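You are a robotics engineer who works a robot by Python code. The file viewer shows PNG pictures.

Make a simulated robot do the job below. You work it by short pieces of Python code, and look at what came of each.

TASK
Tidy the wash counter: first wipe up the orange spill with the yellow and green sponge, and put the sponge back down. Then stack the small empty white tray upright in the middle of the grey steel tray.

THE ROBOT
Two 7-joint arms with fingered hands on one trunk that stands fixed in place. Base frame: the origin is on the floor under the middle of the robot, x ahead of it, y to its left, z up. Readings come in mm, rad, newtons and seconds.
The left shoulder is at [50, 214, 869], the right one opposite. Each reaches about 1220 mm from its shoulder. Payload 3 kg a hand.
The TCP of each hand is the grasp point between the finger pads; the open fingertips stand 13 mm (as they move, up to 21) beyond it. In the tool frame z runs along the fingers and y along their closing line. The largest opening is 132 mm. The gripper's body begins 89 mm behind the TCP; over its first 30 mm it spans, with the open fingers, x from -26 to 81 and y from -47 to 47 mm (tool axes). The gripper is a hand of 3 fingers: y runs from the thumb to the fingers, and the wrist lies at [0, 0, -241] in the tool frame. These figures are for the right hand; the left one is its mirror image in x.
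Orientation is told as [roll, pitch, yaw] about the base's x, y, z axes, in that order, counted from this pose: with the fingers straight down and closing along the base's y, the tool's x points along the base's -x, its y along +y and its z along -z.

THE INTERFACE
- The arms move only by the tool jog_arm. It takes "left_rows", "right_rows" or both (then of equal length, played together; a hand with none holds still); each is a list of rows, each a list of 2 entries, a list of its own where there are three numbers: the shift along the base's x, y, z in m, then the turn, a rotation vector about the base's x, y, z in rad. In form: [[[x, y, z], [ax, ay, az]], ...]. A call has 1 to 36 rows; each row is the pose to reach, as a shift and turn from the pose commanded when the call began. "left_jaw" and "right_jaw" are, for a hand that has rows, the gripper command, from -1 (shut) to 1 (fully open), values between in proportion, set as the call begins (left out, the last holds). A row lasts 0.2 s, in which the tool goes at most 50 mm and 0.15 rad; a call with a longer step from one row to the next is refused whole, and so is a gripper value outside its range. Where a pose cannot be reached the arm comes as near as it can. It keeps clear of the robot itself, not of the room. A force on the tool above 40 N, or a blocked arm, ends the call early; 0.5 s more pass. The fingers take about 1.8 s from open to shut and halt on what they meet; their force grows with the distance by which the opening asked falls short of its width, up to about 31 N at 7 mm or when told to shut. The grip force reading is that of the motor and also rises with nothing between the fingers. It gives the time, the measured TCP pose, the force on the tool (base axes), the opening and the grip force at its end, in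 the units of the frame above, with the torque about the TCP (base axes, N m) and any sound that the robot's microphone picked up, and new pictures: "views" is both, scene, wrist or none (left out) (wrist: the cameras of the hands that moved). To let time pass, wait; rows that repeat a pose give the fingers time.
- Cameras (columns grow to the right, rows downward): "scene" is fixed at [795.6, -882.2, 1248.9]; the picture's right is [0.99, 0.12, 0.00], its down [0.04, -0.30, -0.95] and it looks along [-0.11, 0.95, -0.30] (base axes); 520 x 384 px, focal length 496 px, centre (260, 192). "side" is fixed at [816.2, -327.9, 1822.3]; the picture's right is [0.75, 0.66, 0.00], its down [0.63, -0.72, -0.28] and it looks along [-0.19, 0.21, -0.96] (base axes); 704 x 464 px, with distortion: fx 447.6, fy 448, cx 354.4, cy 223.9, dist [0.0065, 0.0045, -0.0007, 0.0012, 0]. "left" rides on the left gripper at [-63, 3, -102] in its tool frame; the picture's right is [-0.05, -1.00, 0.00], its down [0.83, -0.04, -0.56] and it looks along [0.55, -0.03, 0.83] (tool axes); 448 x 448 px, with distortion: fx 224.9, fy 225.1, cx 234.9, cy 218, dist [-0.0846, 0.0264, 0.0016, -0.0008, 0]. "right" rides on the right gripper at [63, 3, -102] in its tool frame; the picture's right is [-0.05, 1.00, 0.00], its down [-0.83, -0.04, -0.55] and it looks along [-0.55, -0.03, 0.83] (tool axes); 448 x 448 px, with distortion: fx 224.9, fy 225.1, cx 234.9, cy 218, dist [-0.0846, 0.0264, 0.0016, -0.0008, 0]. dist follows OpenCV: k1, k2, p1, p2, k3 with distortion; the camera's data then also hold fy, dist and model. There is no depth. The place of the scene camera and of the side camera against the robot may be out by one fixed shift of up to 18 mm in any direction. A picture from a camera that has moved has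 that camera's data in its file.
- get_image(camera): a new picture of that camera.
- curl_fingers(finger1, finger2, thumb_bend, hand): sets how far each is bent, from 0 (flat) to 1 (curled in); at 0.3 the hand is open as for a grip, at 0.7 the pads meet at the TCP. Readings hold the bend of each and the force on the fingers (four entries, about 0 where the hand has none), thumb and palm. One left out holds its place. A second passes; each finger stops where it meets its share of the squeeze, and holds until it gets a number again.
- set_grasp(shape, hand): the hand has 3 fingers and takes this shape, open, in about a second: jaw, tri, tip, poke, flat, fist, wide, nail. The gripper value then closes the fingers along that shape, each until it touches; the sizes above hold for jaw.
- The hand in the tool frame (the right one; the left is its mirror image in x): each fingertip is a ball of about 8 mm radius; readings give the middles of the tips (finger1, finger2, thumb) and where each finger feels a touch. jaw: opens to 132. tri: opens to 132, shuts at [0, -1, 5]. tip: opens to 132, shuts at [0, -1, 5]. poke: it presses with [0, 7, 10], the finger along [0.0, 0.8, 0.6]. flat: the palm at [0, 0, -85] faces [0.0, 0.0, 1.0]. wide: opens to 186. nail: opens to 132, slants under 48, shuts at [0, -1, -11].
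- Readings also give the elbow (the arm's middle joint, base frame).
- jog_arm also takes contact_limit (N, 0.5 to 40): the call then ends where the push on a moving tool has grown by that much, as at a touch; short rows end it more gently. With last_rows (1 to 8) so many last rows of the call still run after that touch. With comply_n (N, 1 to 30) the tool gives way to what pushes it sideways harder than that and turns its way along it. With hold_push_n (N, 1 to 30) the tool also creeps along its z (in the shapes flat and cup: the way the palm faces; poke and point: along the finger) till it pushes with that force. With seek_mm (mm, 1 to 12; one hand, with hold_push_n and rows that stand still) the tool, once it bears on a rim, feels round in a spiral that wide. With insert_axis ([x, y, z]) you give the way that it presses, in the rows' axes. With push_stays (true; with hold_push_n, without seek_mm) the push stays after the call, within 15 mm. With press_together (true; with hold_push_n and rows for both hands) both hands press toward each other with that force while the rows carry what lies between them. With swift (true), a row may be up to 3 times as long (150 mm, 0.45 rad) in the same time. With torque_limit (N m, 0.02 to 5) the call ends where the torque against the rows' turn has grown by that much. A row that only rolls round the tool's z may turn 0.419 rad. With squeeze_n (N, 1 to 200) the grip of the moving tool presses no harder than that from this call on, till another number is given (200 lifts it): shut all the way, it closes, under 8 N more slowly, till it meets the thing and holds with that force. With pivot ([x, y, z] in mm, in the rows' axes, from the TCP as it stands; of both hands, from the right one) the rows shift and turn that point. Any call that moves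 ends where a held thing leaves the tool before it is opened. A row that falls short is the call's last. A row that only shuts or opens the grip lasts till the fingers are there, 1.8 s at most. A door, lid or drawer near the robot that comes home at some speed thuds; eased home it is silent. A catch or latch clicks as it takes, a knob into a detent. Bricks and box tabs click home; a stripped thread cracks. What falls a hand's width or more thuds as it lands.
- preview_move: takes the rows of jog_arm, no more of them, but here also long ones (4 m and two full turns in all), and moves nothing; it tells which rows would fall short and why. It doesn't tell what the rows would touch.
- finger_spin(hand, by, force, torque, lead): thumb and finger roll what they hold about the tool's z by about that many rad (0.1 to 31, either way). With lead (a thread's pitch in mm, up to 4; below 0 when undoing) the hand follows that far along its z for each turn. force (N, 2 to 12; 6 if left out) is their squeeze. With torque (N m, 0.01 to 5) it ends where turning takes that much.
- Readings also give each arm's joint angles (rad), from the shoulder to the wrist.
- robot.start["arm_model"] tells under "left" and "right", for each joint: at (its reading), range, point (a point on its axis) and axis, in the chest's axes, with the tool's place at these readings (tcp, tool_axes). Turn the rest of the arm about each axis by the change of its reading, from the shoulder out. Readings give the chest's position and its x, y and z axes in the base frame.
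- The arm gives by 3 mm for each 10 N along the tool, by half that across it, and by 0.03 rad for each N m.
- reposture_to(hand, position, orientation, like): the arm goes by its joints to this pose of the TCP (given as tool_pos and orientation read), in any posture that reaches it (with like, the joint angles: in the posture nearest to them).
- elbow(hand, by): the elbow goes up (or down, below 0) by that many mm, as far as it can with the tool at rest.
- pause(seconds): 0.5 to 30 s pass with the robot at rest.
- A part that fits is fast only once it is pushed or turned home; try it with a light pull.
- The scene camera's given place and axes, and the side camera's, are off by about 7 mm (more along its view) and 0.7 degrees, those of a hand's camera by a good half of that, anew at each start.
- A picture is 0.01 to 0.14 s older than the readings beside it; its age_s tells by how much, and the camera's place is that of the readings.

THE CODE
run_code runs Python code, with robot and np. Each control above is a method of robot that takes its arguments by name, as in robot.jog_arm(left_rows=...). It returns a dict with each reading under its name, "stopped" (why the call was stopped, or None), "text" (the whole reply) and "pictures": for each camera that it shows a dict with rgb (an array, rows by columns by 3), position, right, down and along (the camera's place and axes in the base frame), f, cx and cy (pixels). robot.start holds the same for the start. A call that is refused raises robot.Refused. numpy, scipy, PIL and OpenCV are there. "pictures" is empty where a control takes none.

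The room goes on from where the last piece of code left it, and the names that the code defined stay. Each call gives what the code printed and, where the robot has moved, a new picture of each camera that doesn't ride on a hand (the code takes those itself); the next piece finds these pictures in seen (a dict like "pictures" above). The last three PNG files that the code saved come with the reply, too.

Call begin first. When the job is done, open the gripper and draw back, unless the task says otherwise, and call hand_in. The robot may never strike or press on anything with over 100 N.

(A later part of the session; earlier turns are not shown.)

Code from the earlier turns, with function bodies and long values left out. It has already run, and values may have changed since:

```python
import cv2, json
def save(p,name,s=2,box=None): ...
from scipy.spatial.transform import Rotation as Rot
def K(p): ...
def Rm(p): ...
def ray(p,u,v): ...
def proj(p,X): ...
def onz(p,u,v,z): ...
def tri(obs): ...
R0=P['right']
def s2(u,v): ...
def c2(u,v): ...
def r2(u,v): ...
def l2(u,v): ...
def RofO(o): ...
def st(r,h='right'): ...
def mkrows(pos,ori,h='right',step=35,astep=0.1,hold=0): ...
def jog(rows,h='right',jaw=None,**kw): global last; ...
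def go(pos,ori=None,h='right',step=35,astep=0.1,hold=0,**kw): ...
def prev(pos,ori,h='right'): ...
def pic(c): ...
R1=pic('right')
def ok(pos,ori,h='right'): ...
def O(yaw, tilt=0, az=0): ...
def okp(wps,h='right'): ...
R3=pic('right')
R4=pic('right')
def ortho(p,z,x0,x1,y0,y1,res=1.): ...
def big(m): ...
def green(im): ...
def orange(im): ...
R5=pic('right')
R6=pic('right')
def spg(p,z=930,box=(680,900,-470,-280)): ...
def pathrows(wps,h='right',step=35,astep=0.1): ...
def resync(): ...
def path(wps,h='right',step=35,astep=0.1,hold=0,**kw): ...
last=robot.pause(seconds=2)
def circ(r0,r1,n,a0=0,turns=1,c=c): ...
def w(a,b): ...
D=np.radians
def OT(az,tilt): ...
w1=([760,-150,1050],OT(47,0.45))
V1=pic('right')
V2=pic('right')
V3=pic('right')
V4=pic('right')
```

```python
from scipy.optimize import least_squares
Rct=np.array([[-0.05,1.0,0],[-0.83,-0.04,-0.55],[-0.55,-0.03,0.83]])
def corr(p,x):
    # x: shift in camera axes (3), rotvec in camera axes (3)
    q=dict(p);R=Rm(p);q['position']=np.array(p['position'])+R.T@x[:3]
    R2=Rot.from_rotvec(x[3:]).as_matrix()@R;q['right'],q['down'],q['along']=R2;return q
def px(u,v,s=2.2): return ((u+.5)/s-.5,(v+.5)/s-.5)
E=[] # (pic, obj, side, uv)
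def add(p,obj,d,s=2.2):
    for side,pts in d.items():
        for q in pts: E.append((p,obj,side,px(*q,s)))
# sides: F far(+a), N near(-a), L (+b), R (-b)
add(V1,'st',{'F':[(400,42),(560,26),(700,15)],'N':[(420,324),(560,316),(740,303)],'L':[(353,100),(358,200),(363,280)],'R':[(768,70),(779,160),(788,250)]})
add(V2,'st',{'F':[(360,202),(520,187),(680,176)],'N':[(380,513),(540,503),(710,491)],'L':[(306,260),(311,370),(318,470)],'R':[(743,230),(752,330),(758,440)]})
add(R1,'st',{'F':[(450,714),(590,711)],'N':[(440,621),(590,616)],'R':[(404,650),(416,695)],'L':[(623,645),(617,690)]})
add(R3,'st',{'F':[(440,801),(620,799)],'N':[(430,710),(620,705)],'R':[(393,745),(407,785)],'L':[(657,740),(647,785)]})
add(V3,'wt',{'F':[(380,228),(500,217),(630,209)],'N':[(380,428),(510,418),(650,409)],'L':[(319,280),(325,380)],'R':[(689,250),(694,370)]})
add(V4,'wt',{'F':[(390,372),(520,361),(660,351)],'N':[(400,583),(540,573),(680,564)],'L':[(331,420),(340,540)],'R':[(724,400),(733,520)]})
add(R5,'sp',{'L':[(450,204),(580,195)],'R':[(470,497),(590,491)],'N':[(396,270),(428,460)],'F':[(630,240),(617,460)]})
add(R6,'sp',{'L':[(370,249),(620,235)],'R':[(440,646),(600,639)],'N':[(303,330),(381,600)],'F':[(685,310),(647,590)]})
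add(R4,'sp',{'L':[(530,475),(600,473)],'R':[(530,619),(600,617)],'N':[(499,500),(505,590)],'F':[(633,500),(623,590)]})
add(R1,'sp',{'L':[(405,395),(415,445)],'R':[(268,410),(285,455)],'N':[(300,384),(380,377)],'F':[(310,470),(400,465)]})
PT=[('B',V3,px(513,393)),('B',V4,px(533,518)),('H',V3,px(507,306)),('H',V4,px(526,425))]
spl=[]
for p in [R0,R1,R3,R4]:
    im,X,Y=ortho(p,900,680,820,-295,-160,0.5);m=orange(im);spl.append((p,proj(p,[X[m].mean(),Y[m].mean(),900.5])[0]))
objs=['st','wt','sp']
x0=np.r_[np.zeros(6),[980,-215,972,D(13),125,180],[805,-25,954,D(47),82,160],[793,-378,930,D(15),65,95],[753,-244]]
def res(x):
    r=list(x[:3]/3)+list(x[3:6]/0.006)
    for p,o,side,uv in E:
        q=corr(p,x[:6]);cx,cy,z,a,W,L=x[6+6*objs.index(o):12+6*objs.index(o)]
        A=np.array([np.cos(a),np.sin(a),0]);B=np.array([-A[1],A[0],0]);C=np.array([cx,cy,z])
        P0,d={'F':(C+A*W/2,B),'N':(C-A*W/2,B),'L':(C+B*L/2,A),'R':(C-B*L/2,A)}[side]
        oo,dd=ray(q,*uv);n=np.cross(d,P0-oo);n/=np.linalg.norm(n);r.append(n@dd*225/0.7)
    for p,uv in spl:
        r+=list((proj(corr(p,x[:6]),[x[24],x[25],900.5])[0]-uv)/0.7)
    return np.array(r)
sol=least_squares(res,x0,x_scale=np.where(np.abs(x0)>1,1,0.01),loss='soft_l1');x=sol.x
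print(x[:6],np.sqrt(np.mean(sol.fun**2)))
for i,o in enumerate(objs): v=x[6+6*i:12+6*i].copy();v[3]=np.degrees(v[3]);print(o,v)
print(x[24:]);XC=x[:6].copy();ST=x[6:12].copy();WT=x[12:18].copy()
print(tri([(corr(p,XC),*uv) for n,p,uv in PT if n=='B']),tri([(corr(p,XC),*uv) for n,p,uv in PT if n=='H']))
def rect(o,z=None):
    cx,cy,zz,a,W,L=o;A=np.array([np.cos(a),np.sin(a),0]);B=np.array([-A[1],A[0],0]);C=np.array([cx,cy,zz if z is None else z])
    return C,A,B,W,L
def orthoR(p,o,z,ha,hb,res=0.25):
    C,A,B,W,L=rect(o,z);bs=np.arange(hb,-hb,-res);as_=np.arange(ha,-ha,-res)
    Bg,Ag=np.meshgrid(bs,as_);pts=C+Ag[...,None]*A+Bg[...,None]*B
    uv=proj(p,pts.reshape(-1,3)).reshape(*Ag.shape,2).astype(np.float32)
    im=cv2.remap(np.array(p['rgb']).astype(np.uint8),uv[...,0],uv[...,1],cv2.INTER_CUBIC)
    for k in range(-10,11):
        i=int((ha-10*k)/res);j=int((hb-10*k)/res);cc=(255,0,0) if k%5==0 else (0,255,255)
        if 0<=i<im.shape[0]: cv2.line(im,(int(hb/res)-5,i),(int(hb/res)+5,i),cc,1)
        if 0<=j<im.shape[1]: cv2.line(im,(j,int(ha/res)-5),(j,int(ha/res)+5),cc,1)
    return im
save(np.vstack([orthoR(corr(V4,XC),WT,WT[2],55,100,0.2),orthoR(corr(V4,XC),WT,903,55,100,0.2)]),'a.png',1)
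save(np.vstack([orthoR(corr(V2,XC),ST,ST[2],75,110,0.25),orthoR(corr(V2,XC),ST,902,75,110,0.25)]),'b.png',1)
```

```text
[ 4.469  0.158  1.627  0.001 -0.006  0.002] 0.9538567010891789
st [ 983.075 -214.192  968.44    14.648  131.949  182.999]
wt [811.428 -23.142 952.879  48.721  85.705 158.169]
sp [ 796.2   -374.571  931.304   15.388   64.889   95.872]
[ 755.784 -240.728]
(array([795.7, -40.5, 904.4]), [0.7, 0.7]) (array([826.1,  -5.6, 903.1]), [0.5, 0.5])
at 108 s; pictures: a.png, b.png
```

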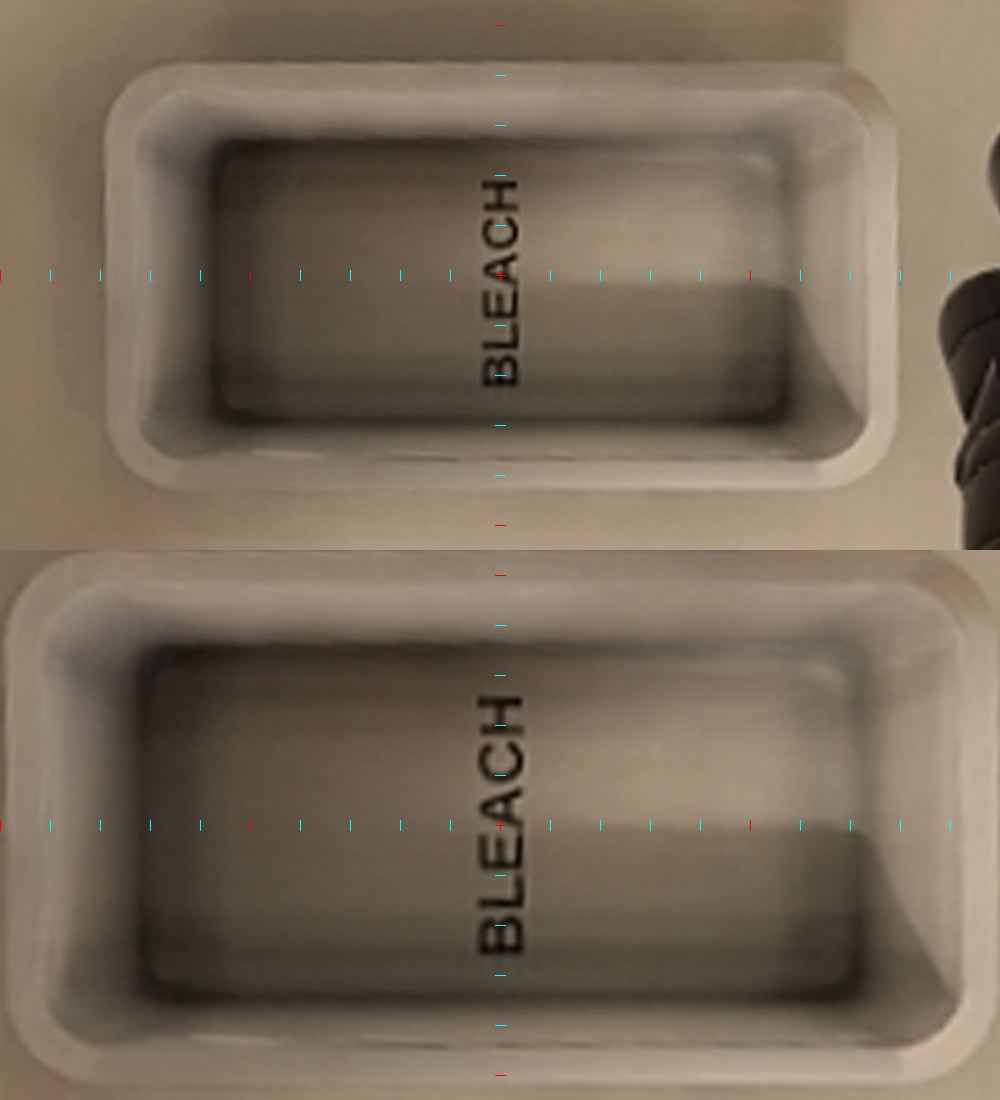

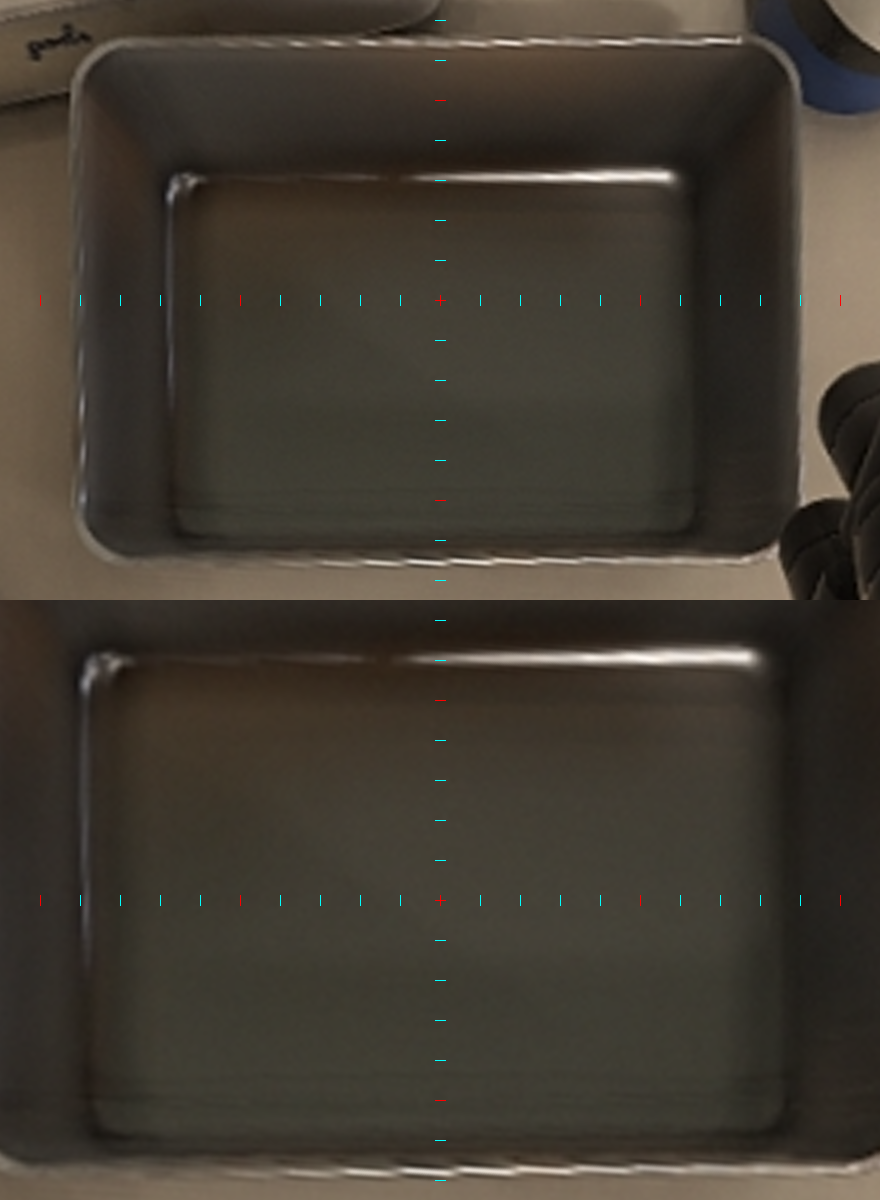

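```python
CW,AW,BW,_,_=rect(WT);CS,AS,BS,_,_=rect(ST)
azW=np.degrees(WT[3]);azS=np.degrees(ST[3])
def at(C,A,s,z): p=C+A*s;return np.array([p[0],p[1],z])
for t in [0.58,0.6,0.62,0.65,0.68]:
    print(t,okp([([870,-150,1030],OT(30,t)),(at(CS,AS,-40,1025),OT(azS,t)),(at(CS,AS,7,1022),OT(azS,t)),(at(CS,AS,7,936),OT(azS,t))]))
    print('  ',okp([([870,-150,1030],OT(30,t)),(at(CS,AS,-40,1025),OT(azS,t)),(at(CS,AS,12,1022),OT(azS,t))]))
```

```text
0.58 n=9 (row 7: the arm can't take that pose from this posture; short by 20.0 mm and 0.0 rad; another posture of the arm reaches the last pose)
   n=8 (row 8: the arm can't take that pose from this posture; short by 24.0 mm and 0.0 rad; no clear posture reaches the last pose from here; it does with the tool turned by [0.192, -0.14, 0.105] rad about the base axes)
0.6 n=9 (row 7: the arm can't take that pose from this posture; short by 14.0 mm and 0.0 rad; another posture of the arm reaches the last pose)
   n=8 (row 8: the arm can't take that pose from this posture; short by 18.0 mm and 0.0 rad; no clear posture reaches the last pose from here; it does with the tool turned by [0.192, -0.14, 0.105] rad about the base axes)
0.62 n=9 (row 7: the arm can't take that pose from this posture; short by 9.0 mm and 0.0 rad; another posture of the arm reaches the last pose)
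   n=8 (row 8: the arm can't take that pose from this posture; short by 11.0 mm and 0.0 rad; no clear posture reaches the last pose from here; it does with the tool turned by [0.192, -0.14, 0.105] rad about the base axes)
0.65 OK
   OK
0.68 OK
   OK
at 108 s; pictures: scene, side
```

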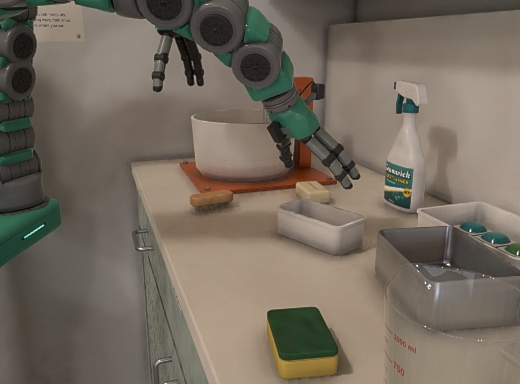

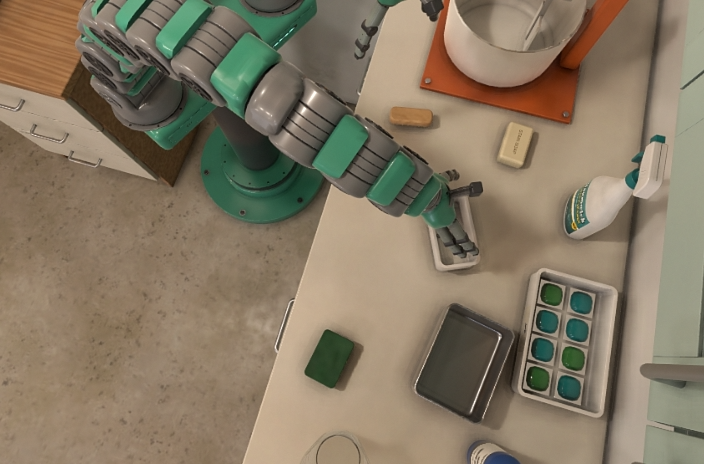

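```python
for t in [0.56,0.58,0.6,0.62]:
    print(t,okp([([870,-150,1030],OT(30,0.65)),(at(CS,AS,-40,1025),OT(azS,0.67)),(at(CS,AS,3,1022),OT(azS,0.67)),(at(CS,AS,5,970),OT(azS,0.65)),(at(CS,AS,7,945),OT(azS,t)),(at(CS,AS,9,936),OT(azS,t))]))
```

```text
0.56 OK
0.58 OK
0.6 OK
0.62 OK
at 108 s; pictures: scene, side
```

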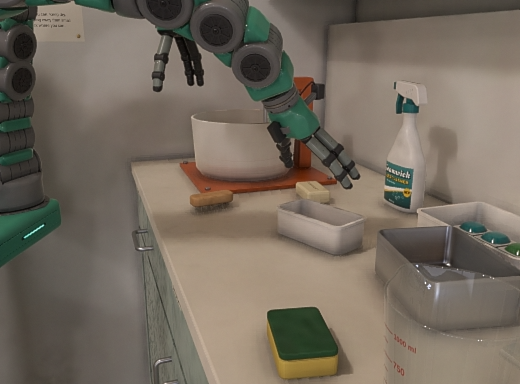

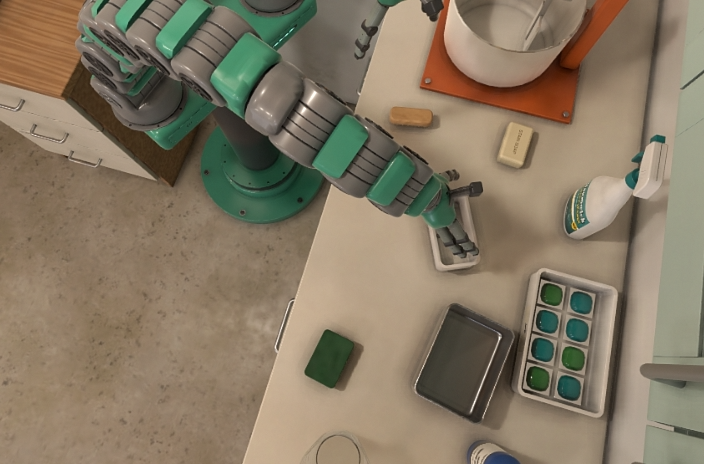

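```python
TG=0.58
def pw():
    return corr(pic('right'),XC)
def fing(): print(last['right_fingertips'],last['right_finger forces'],last['right_bend'],last.get('right_mean force'))
path([(at(CW,AW,2,982),OT(azW,TG))],step=12,hold=4,jaw=0.3);fing()
V5=pw();save(V5,'v5.png',2.2)
save(pic('scene'),'c.png',4,(230,130,420,280))
save(orthoR(V5,WT,WT[2],55,100,0.2),'a.png',1)
```

```text
t 110.2 stop None pos [811.7, -22.9, 981.6] ori [-0.007, 0.582, -2.295] F [-0.6, -0.3, 0.3] T [0.0, -0.02, 0.0] open 85.9 gf 0.0
[[12.2, 51.3, 6.1], [-11.6, 51.1, 6.4], [0.0, -51.6, 4.4]] [0.0, 0.0, 0.1, 0.0, 0.1, 0.0] [0.44, 0.44, 0.44] [0.19, 0.08, -0.04]
at 110 s; pictures: scene, side, v5.png, c.png, a.png
```

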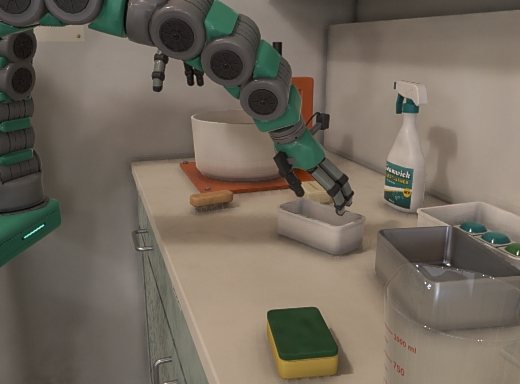

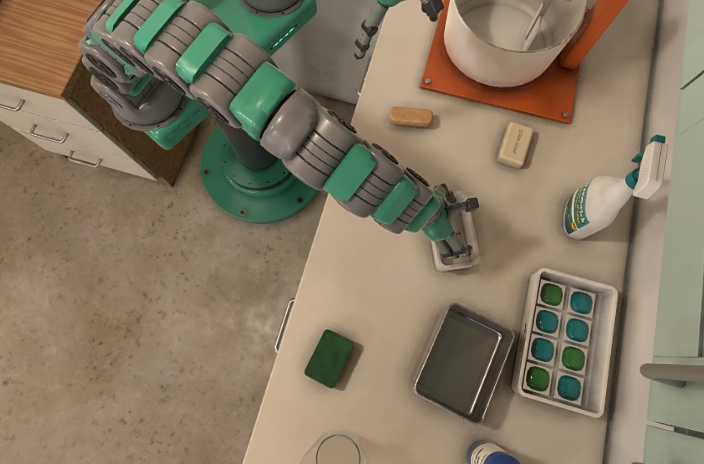

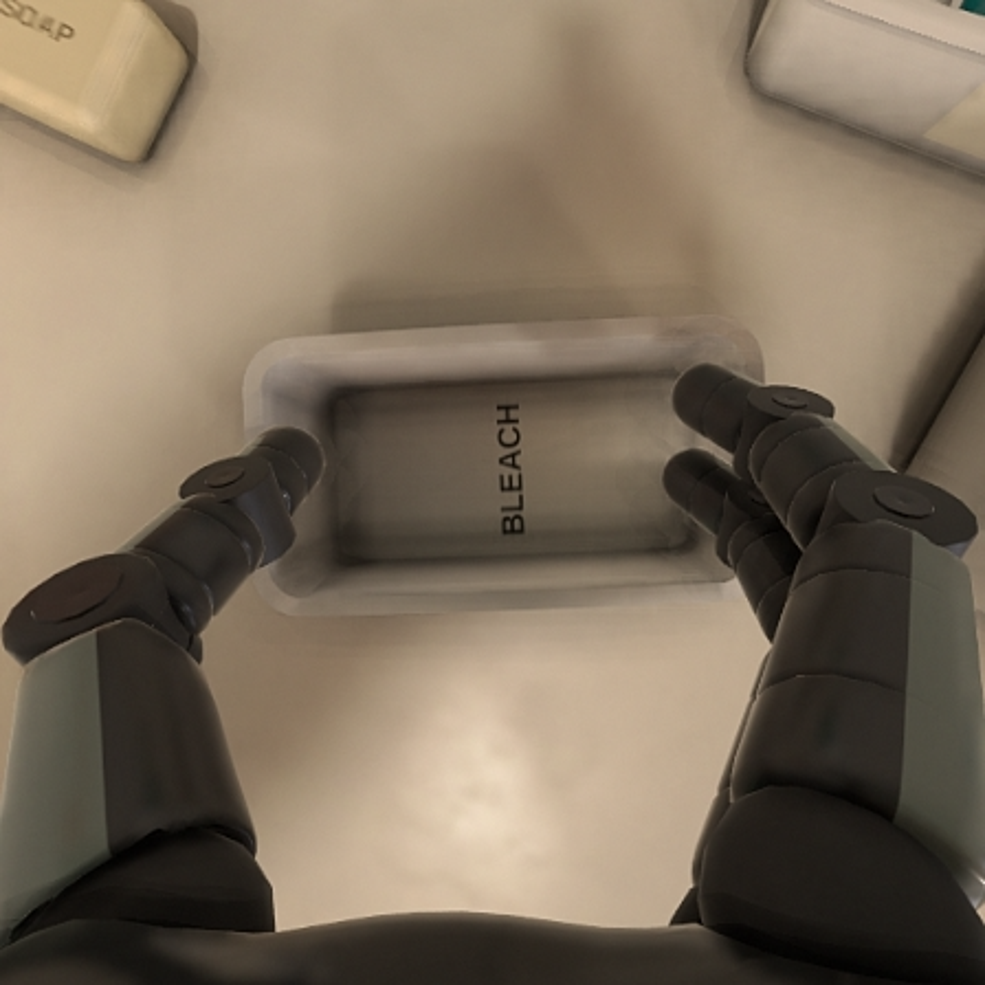

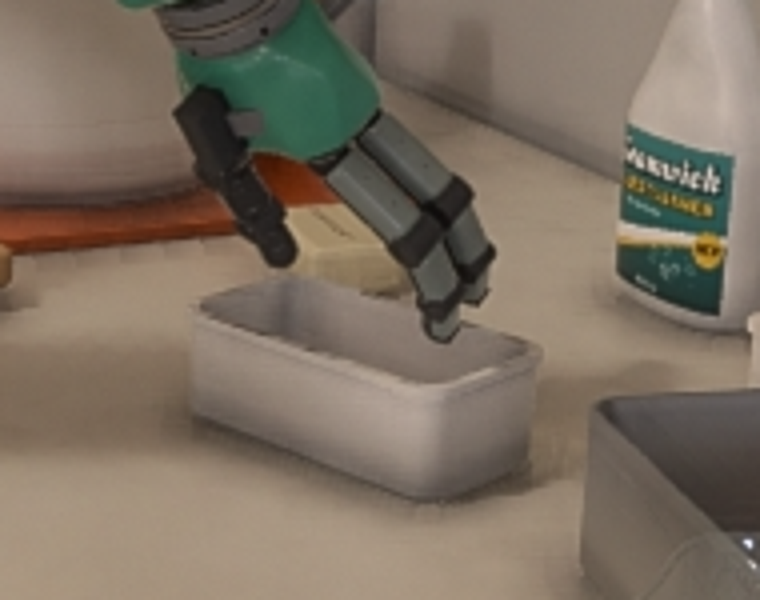

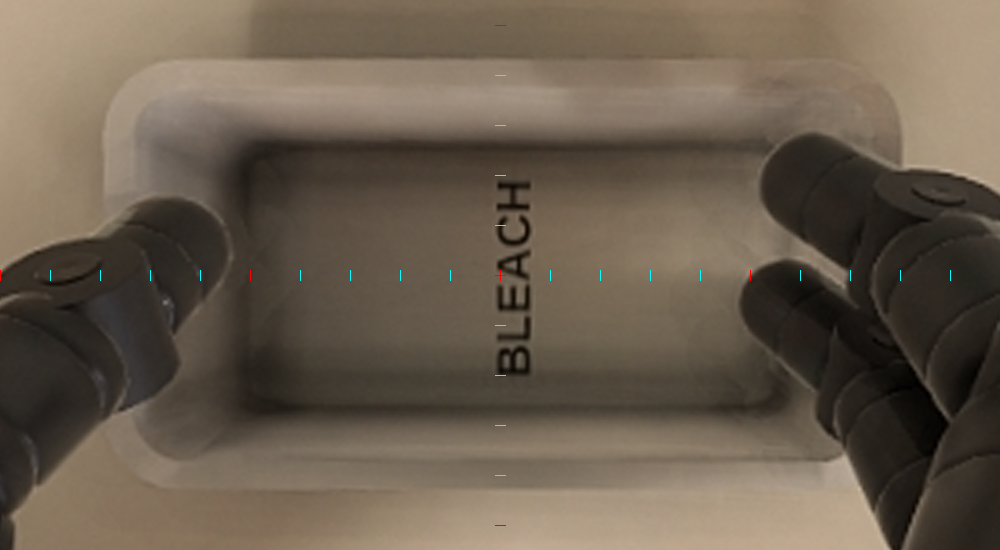

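```python
path([(at(CW,AW,5,960),OT(azW,TG)),(at(CW,AW,7,935),OT(azW,TG))],step=5,hold=2,contact_limit=3);fing()
V6=pw();save(V6,'v5.png',2.2)
save(pic('scene'),'c.png',4,(230,130,420,280))
save(orthoR(V6,WT,WT[2],55,100,0.2),'a.png',1)
```

```text
t 113.0 stop None pos [816.1, -16.3, 932.9] ori [-0.007, 0.582, -2.295] F [-0.4, 0.3, 0.5] T [0.02, -0.04, -0.01] open 85.9 gf 0.0
[[12.2, 51.3, 6.1], [-11.6, 51.1, 6.4], [0.0, -51.6, 4.4]] [0.0, 0.0, 0.0, 0.0, 0.0, 0.0] [0.44, 0.44, 0.44] [0.37, 0.48, 0.19]
at 113 s; pictures: scene, side, v5.png, c.png, a.png
```

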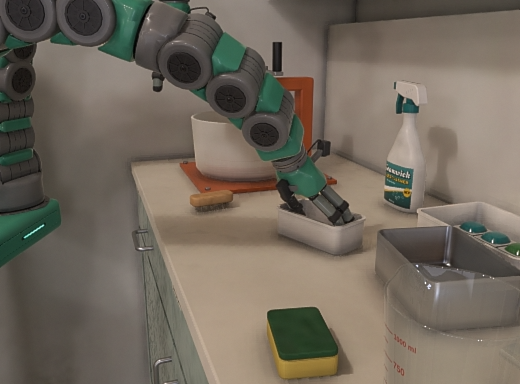

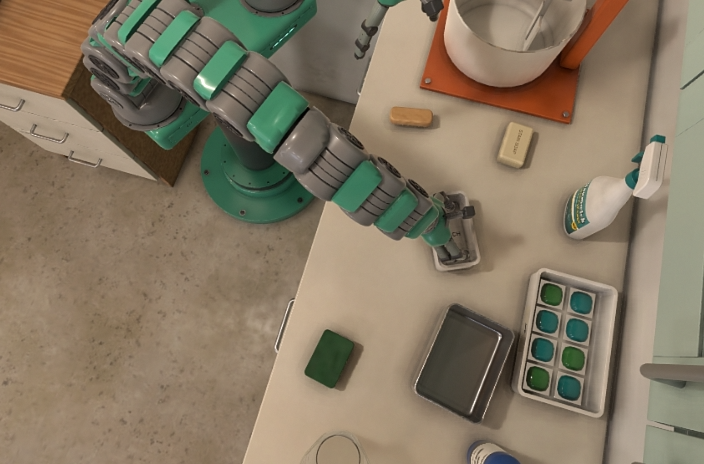

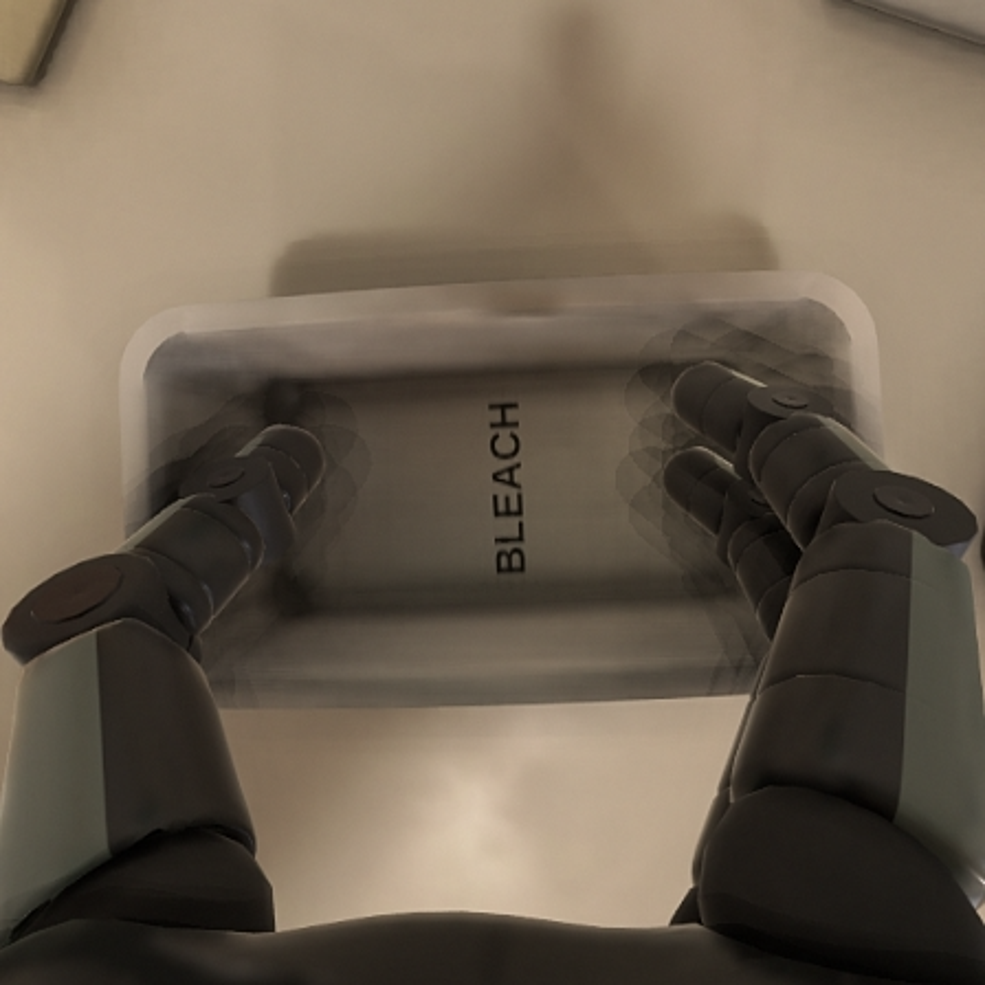

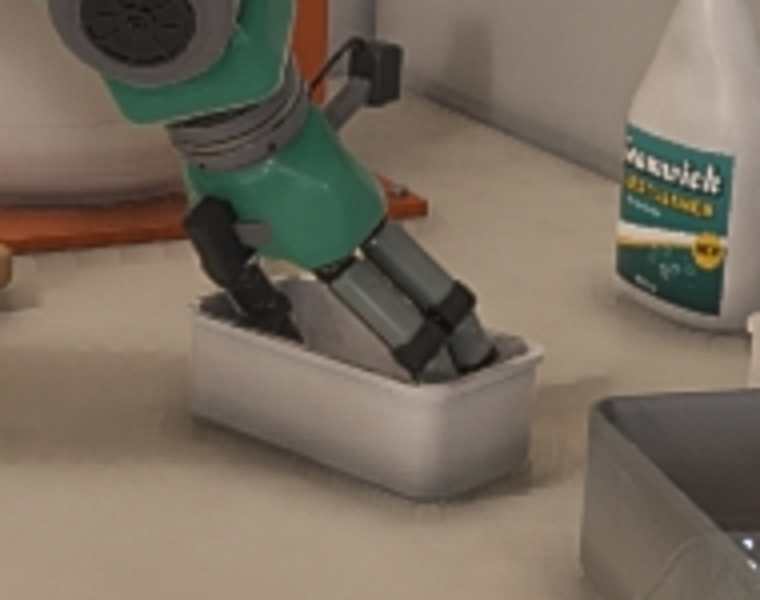

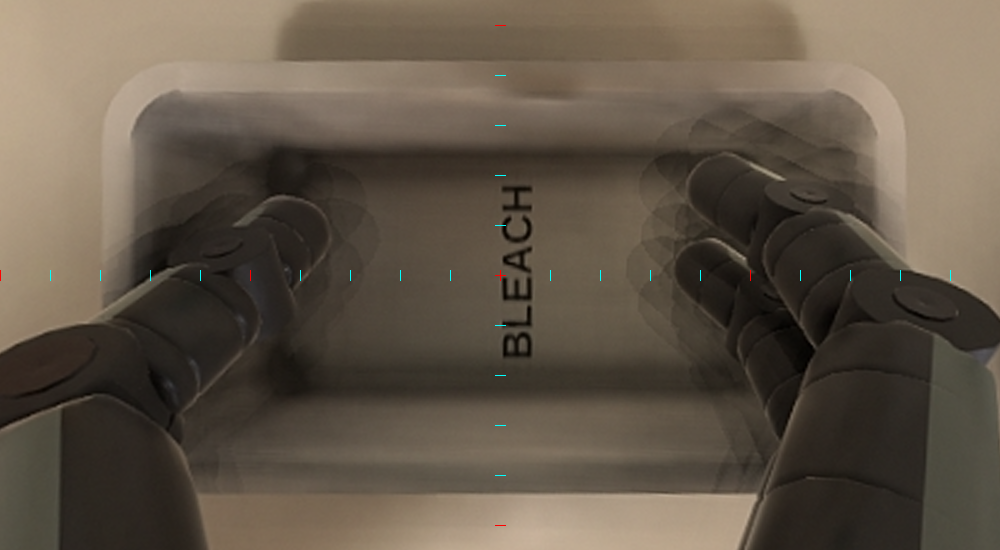

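```python
path([(at(CW,AW,6,938),OT(azW,TG))],step=5,hold=2);fing()
for j in [0.5,0.62,0.72,0.82]:
    jog([[[0,0,0],[0,0,0]]]*4,jaw=j);fing()
    print([l for l in last['text'].split('\n') if 'touch' in l])
V6=pw();save(V6,'v5.png',2.2)
save(pic('scene'),'c.png',4,(230,130,420,280))
```

```text
t 113.7 stop None pos [814.9, -18.4, 935.7] ori [-0.007, 0.582, -2.295] F [-0.1, 0.3, -0.4] T [0.0, 0.01, 0.0] open 85.9 gf 0.0
[[12.2, 51.3, 6.1], [-11.6, 51.1, 6.4], [0.0, -51.6, 4.4]] [0.0, 0.0, 0.1, 0.0, 0.0, 0.0] [0.44, 0.44, 0.44] [-0.05, 0.04, 0.12]
t 115.1 stop None pos [814.9, -18.3, 935.7] ori [-0.007, 0.582, -2.295] F [0.1, 0.4, 0.6] T [0.01, 0.0, 0.03] open 99.1 gf 0.1
[[12.1, 56.8, 5.6], [-12.2, 57.3, 5.7], [0.0, -58.5, 4.3]] [0.0, 0.1, 0.0, 0.1, 0.0, 0.0] [0.4, 0.4, 0.41] [0.16, 0.08, 0.0]
[]
t 116.8 stop None pos [814.9, -18.3, 935.7] ori [-0.006, 0.582, -2.298] F [-0.1, 0.2, -0.1] T [0.01, -0.01, 0.02] open 102.9 gf 0.1
[[12.7, 58.6, 6.7], [-12.6, 59.4, 6.2], [0.1, -59.5, 5.1]] [4.9, 4.7, 0.0, 0.1, 9.6, 0.1] [0.39, 0.39, 0.39] [0.23, -0.07, 0.08]
['right_touch: [[11.7, 74.1, -15.4], [-10.4, 72.6, -16.0], [0.5, -71.0, -18.7]]']
t 118.7 stop None pos [814.8, -18.3, 935.9] ori [-0.008, 0.581, -2.298] F [-0.2, 0.9, 0.4] T [0.05, 0.1, 0.0] open 109.1 gf 0.0
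[[12.1, 62.8, 6.2], [-12.4, 62.1, 6.6], [0.6, -60.3, 4.6]] [13.2, 14.0, 0.0, 0.0, 27.2, 0.0] [0.37, 0.37, 0.38] [0.03, 0.01, 0.36]
['right_touch: [[10.8, 72.5, -14.8], [-10.6, 72.4, -16.4], [-0.2, -71.0, -16.3]]']
t 121.6 stop None pos [815.4, -18.9, 936.6] ori [-0.014, 0.582, -2.302] F [-0.2, -1.3, 3.0] T [0.13, 0.2, 0.05] open 120.8 gf 0.0
[[12.0, 64.7, 7.3], [-12.0, 64.5, 6.0], [0.3, -57.2, 6.7]] [26.5, 25.0, 0.1, 0.0, 52.7, 0.0] [0.35, 0.35, 0.33] [0.06, -0.3, 2.15]
['right_touch: [[11.3, 72.6, -15.2], [-11.5, 73.2, -15.3], [-0.1, -71.4, -13.5]]']
at 122 s; pictures: scene, side, v5.png, c.png
```

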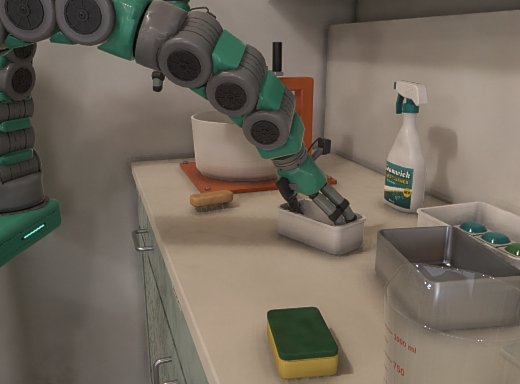

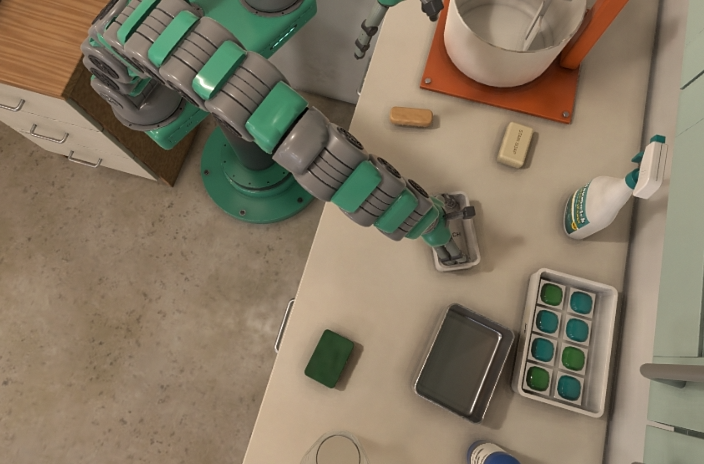

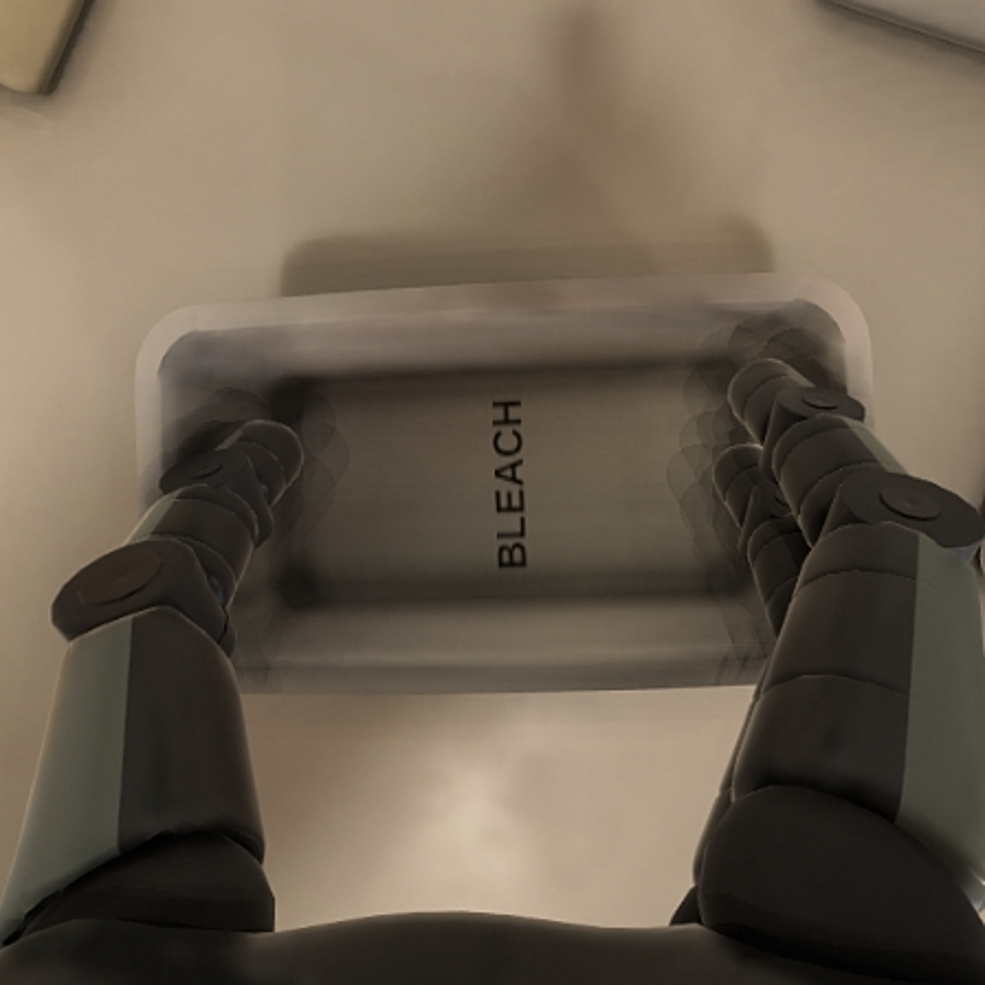

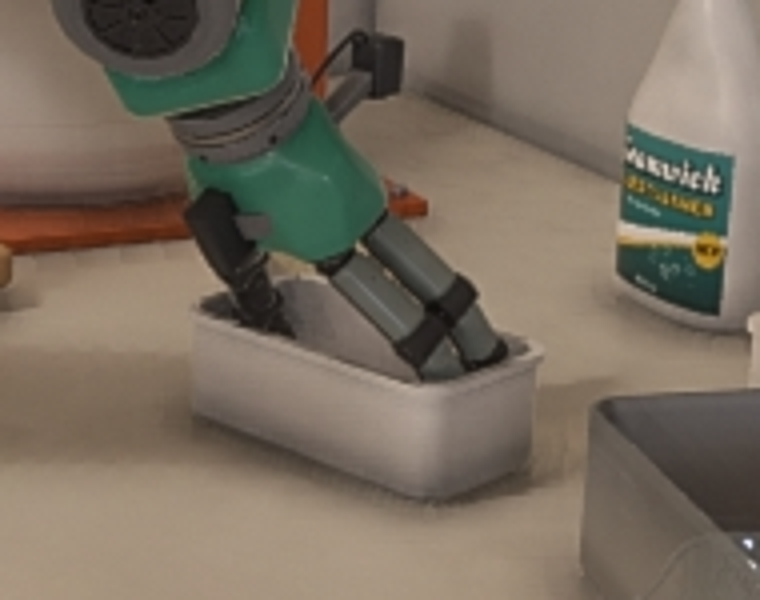

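```python
jog([[[0,0,0],[0,0,0]]]*4,jaw=0.42);fing()
path([(at(CW,AW,9,933),OT(azW,TG))],step=3,hold=2);fing()
for j in [0.54,0.62]:
    jog([[[0,0,0],[0,0,0]]]*4,jaw=j);fing()
    print([l for l in last['text'].split('\n') if 'touch' in l])
V6=pw();save(V6,'v5.png',2.2)
save(pic('scene'),'c.png',4,(230,130,420,280))
```

```text
t 123.0 stop None pos [814.6, -18.7, 937.1] ori [-0.006, 0.584, -2.295] F [0.4, -0.5, 0.7] T [-0.01, 0.02, -0.02] open 89.8 gf 0.2
[[12.3, 50.2, 6.1], [-12.1, 50.8, 4.7], [0.2, -50.9, 3.6]] [0.1, 0.0, 0.1, 0.0, 0.0, 0.1] [0.44, 0.44, 0.42] [0.1, -0.35, 0.96]
t 124.0 stop None pos [816.6, -16.6, 932.8] ori [-0.006, 0.582, -2.296] F [-0.4, 0.7, -0.2] T [0.02, 0.0, 0.03] open 92.3 gf 0.1
[[11.4, 54.6, 5.4], [-11.7, 54.4, 5.2], [-0.4, -56.0, 3.4]] [0.1, 0.1, 0.0, 0.0, 0.0, 0.0] [0.42, 0.41, 0.42] [0.15, 0.33, 0.23]
t 125.4 stop None pos [816.7, -16.7, 932.9] ori [-0.006, 0.582, -2.296] F [-0.2, -0.4, 0.2] T [-0.01, 0.03, 0.02] open 99.0 gf 0.0
[[11.9, 58.0, 5.0], [-11.9, 58.5, 5.0], [-0.1, -58.8, 4.5]] [0.2, 0.0, 0.0, 0.1, 0.3, 0.0] [0.4, 0.39, 0.4] [-0.04, 0.19, -0.22]
['right_touch: [-, -, [0.2, -71.2, -26.2]]']
t 127.1 stop None pos [816.7, -16.7, 933.0] ori [-0.006, 0.582, -2.296] F [-0.1, 0.2, 0.8] T [0.0, -0.01, -0.01] open 103.8 gf 0.0
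[[11.8, 59.4, 6.1], [-12.4, 58.9, 6.8], [0.3, -61.0, 4.8]] [6.2, 5.3, 0.0, 0.0, 11.6, 0.1] [0.39, 0.39, 0.39] [-0.13, 0.16, 0.2]
['right_touch: [[12.2, 73.3, -16.2], [-12.3, 72.9, -15.5], [0.3, -71.3, -17.7]]']
at 127 s; pictures: scene, side, v5.png, c.png
```

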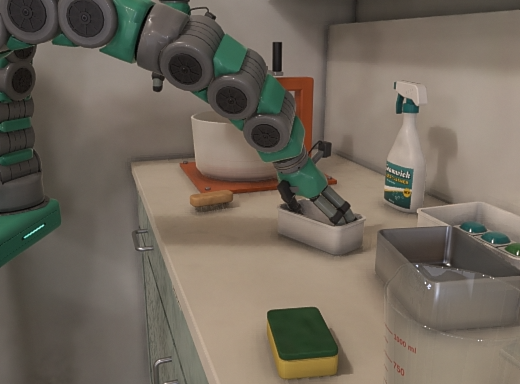

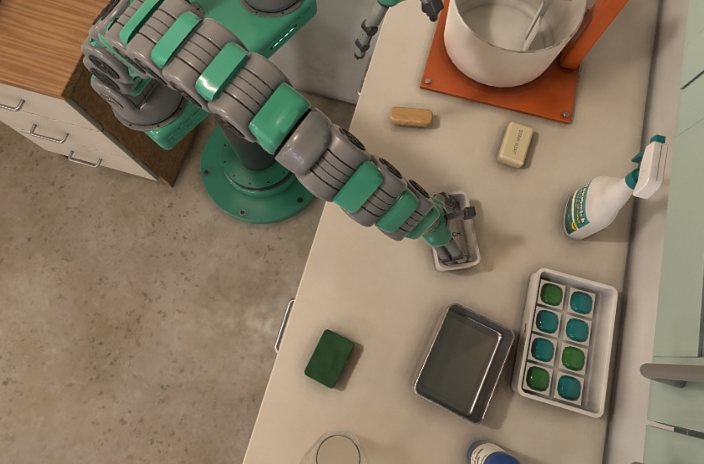

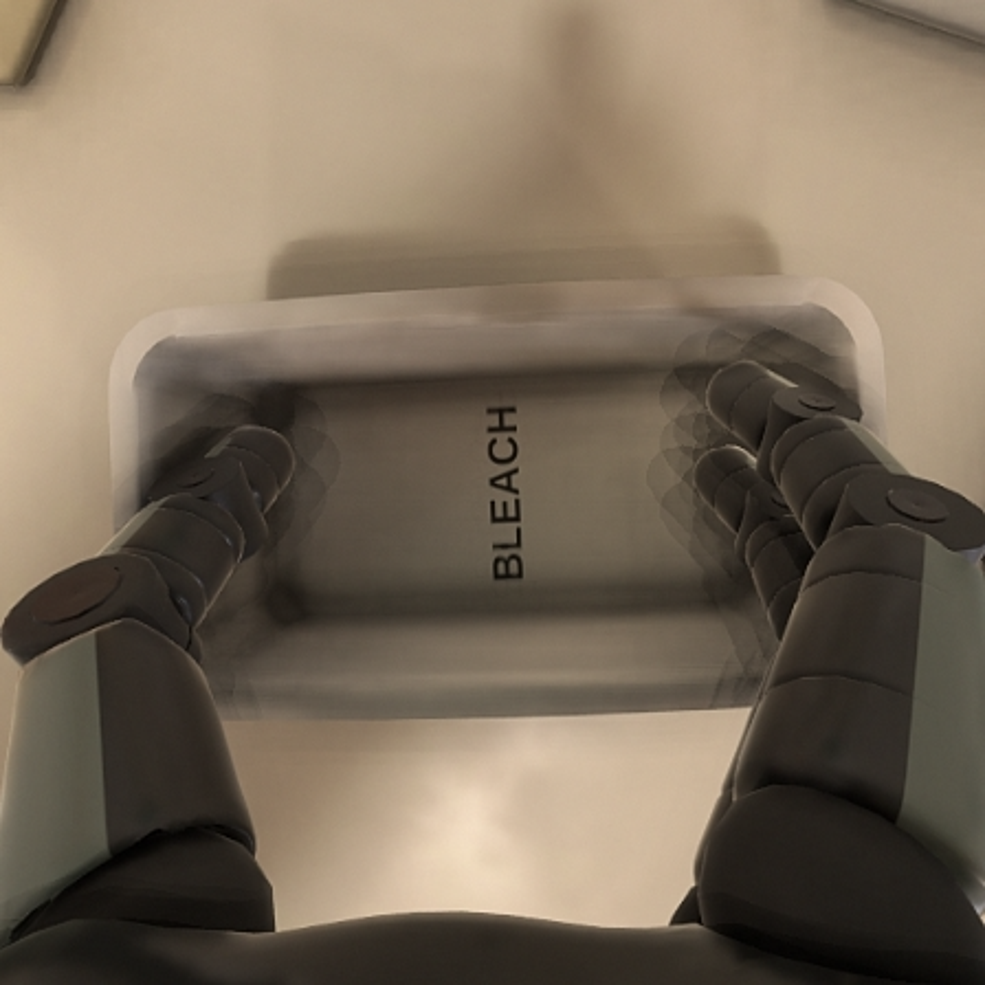

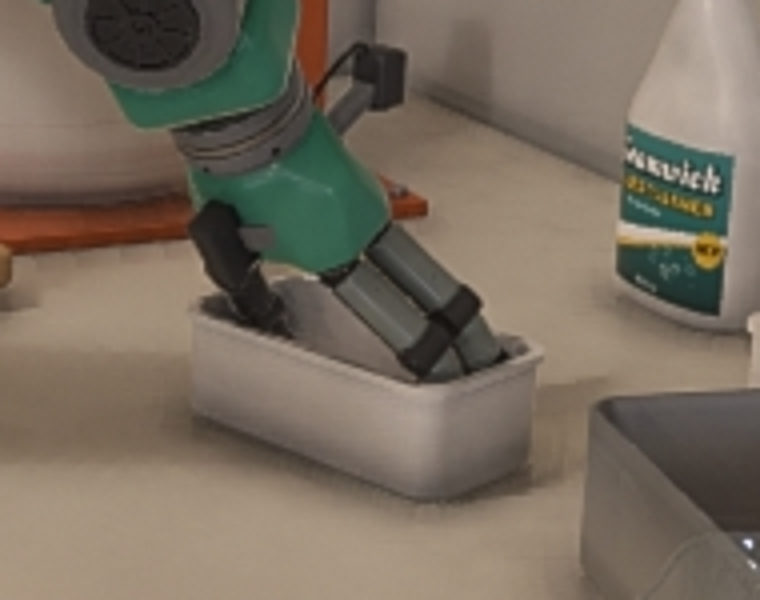

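```python
GP=np.array(last['right_tool_pos']);GR=RofO(last['right_orientation'])
save(orthoR(V6,WT,WT[2],55,100,0.2),'a.png',1)
path([(at(CW,AW,9,945),OT(azW,TG))],step=3,hold=2);fing()
A1=pw()
last=robot.pause(seconds=4);st(last);fing()
A2=pw();save(np.hstack([A1['rgb'],A2['rgb']]),'v5.png',1.6)
save(pic('scene'),'c.png',4,(230,130,420,280))
```

```text
t 128.8 stop None pos [816.5, -16.2, 942.4] ori [-0.006, 0.582, -2.296] F [0.8, -0.5, -0.2] T [-0.04, 0.0, -0.04] open 103.8 gf 0.0
[[11.8, 59.4, 6.1], [-12.4, 58.9, 6.8], [0.3, -61.0, 4.8]] [10.0, 10.3, 0.0, 0.1, 20.3, 0.0] [0.39, 0.39, 0.39] [-0.22, 0.19, -0.07]
t 132.8 stop None pos [816.5, -16.1, 942.4] ori [-0.006, 0.582, -2.296] F [0.4, 0.8, -0.1] T [0.0, -0.01, 0.04] open 106.5 gf 0.0
[[11.1, 60.7, 6.0], [-11.7, 60.5, 5.9], [0.0, -60.1, 4.8]] [17.7, 17.0, 0.0, 0.1, 34.6, 0.0] [0.38, 0.38, 0.38] [-0.12, -0.23, -0.54]
at 133 s; pictures: scene, side, a.png, v5.png, c.png
```

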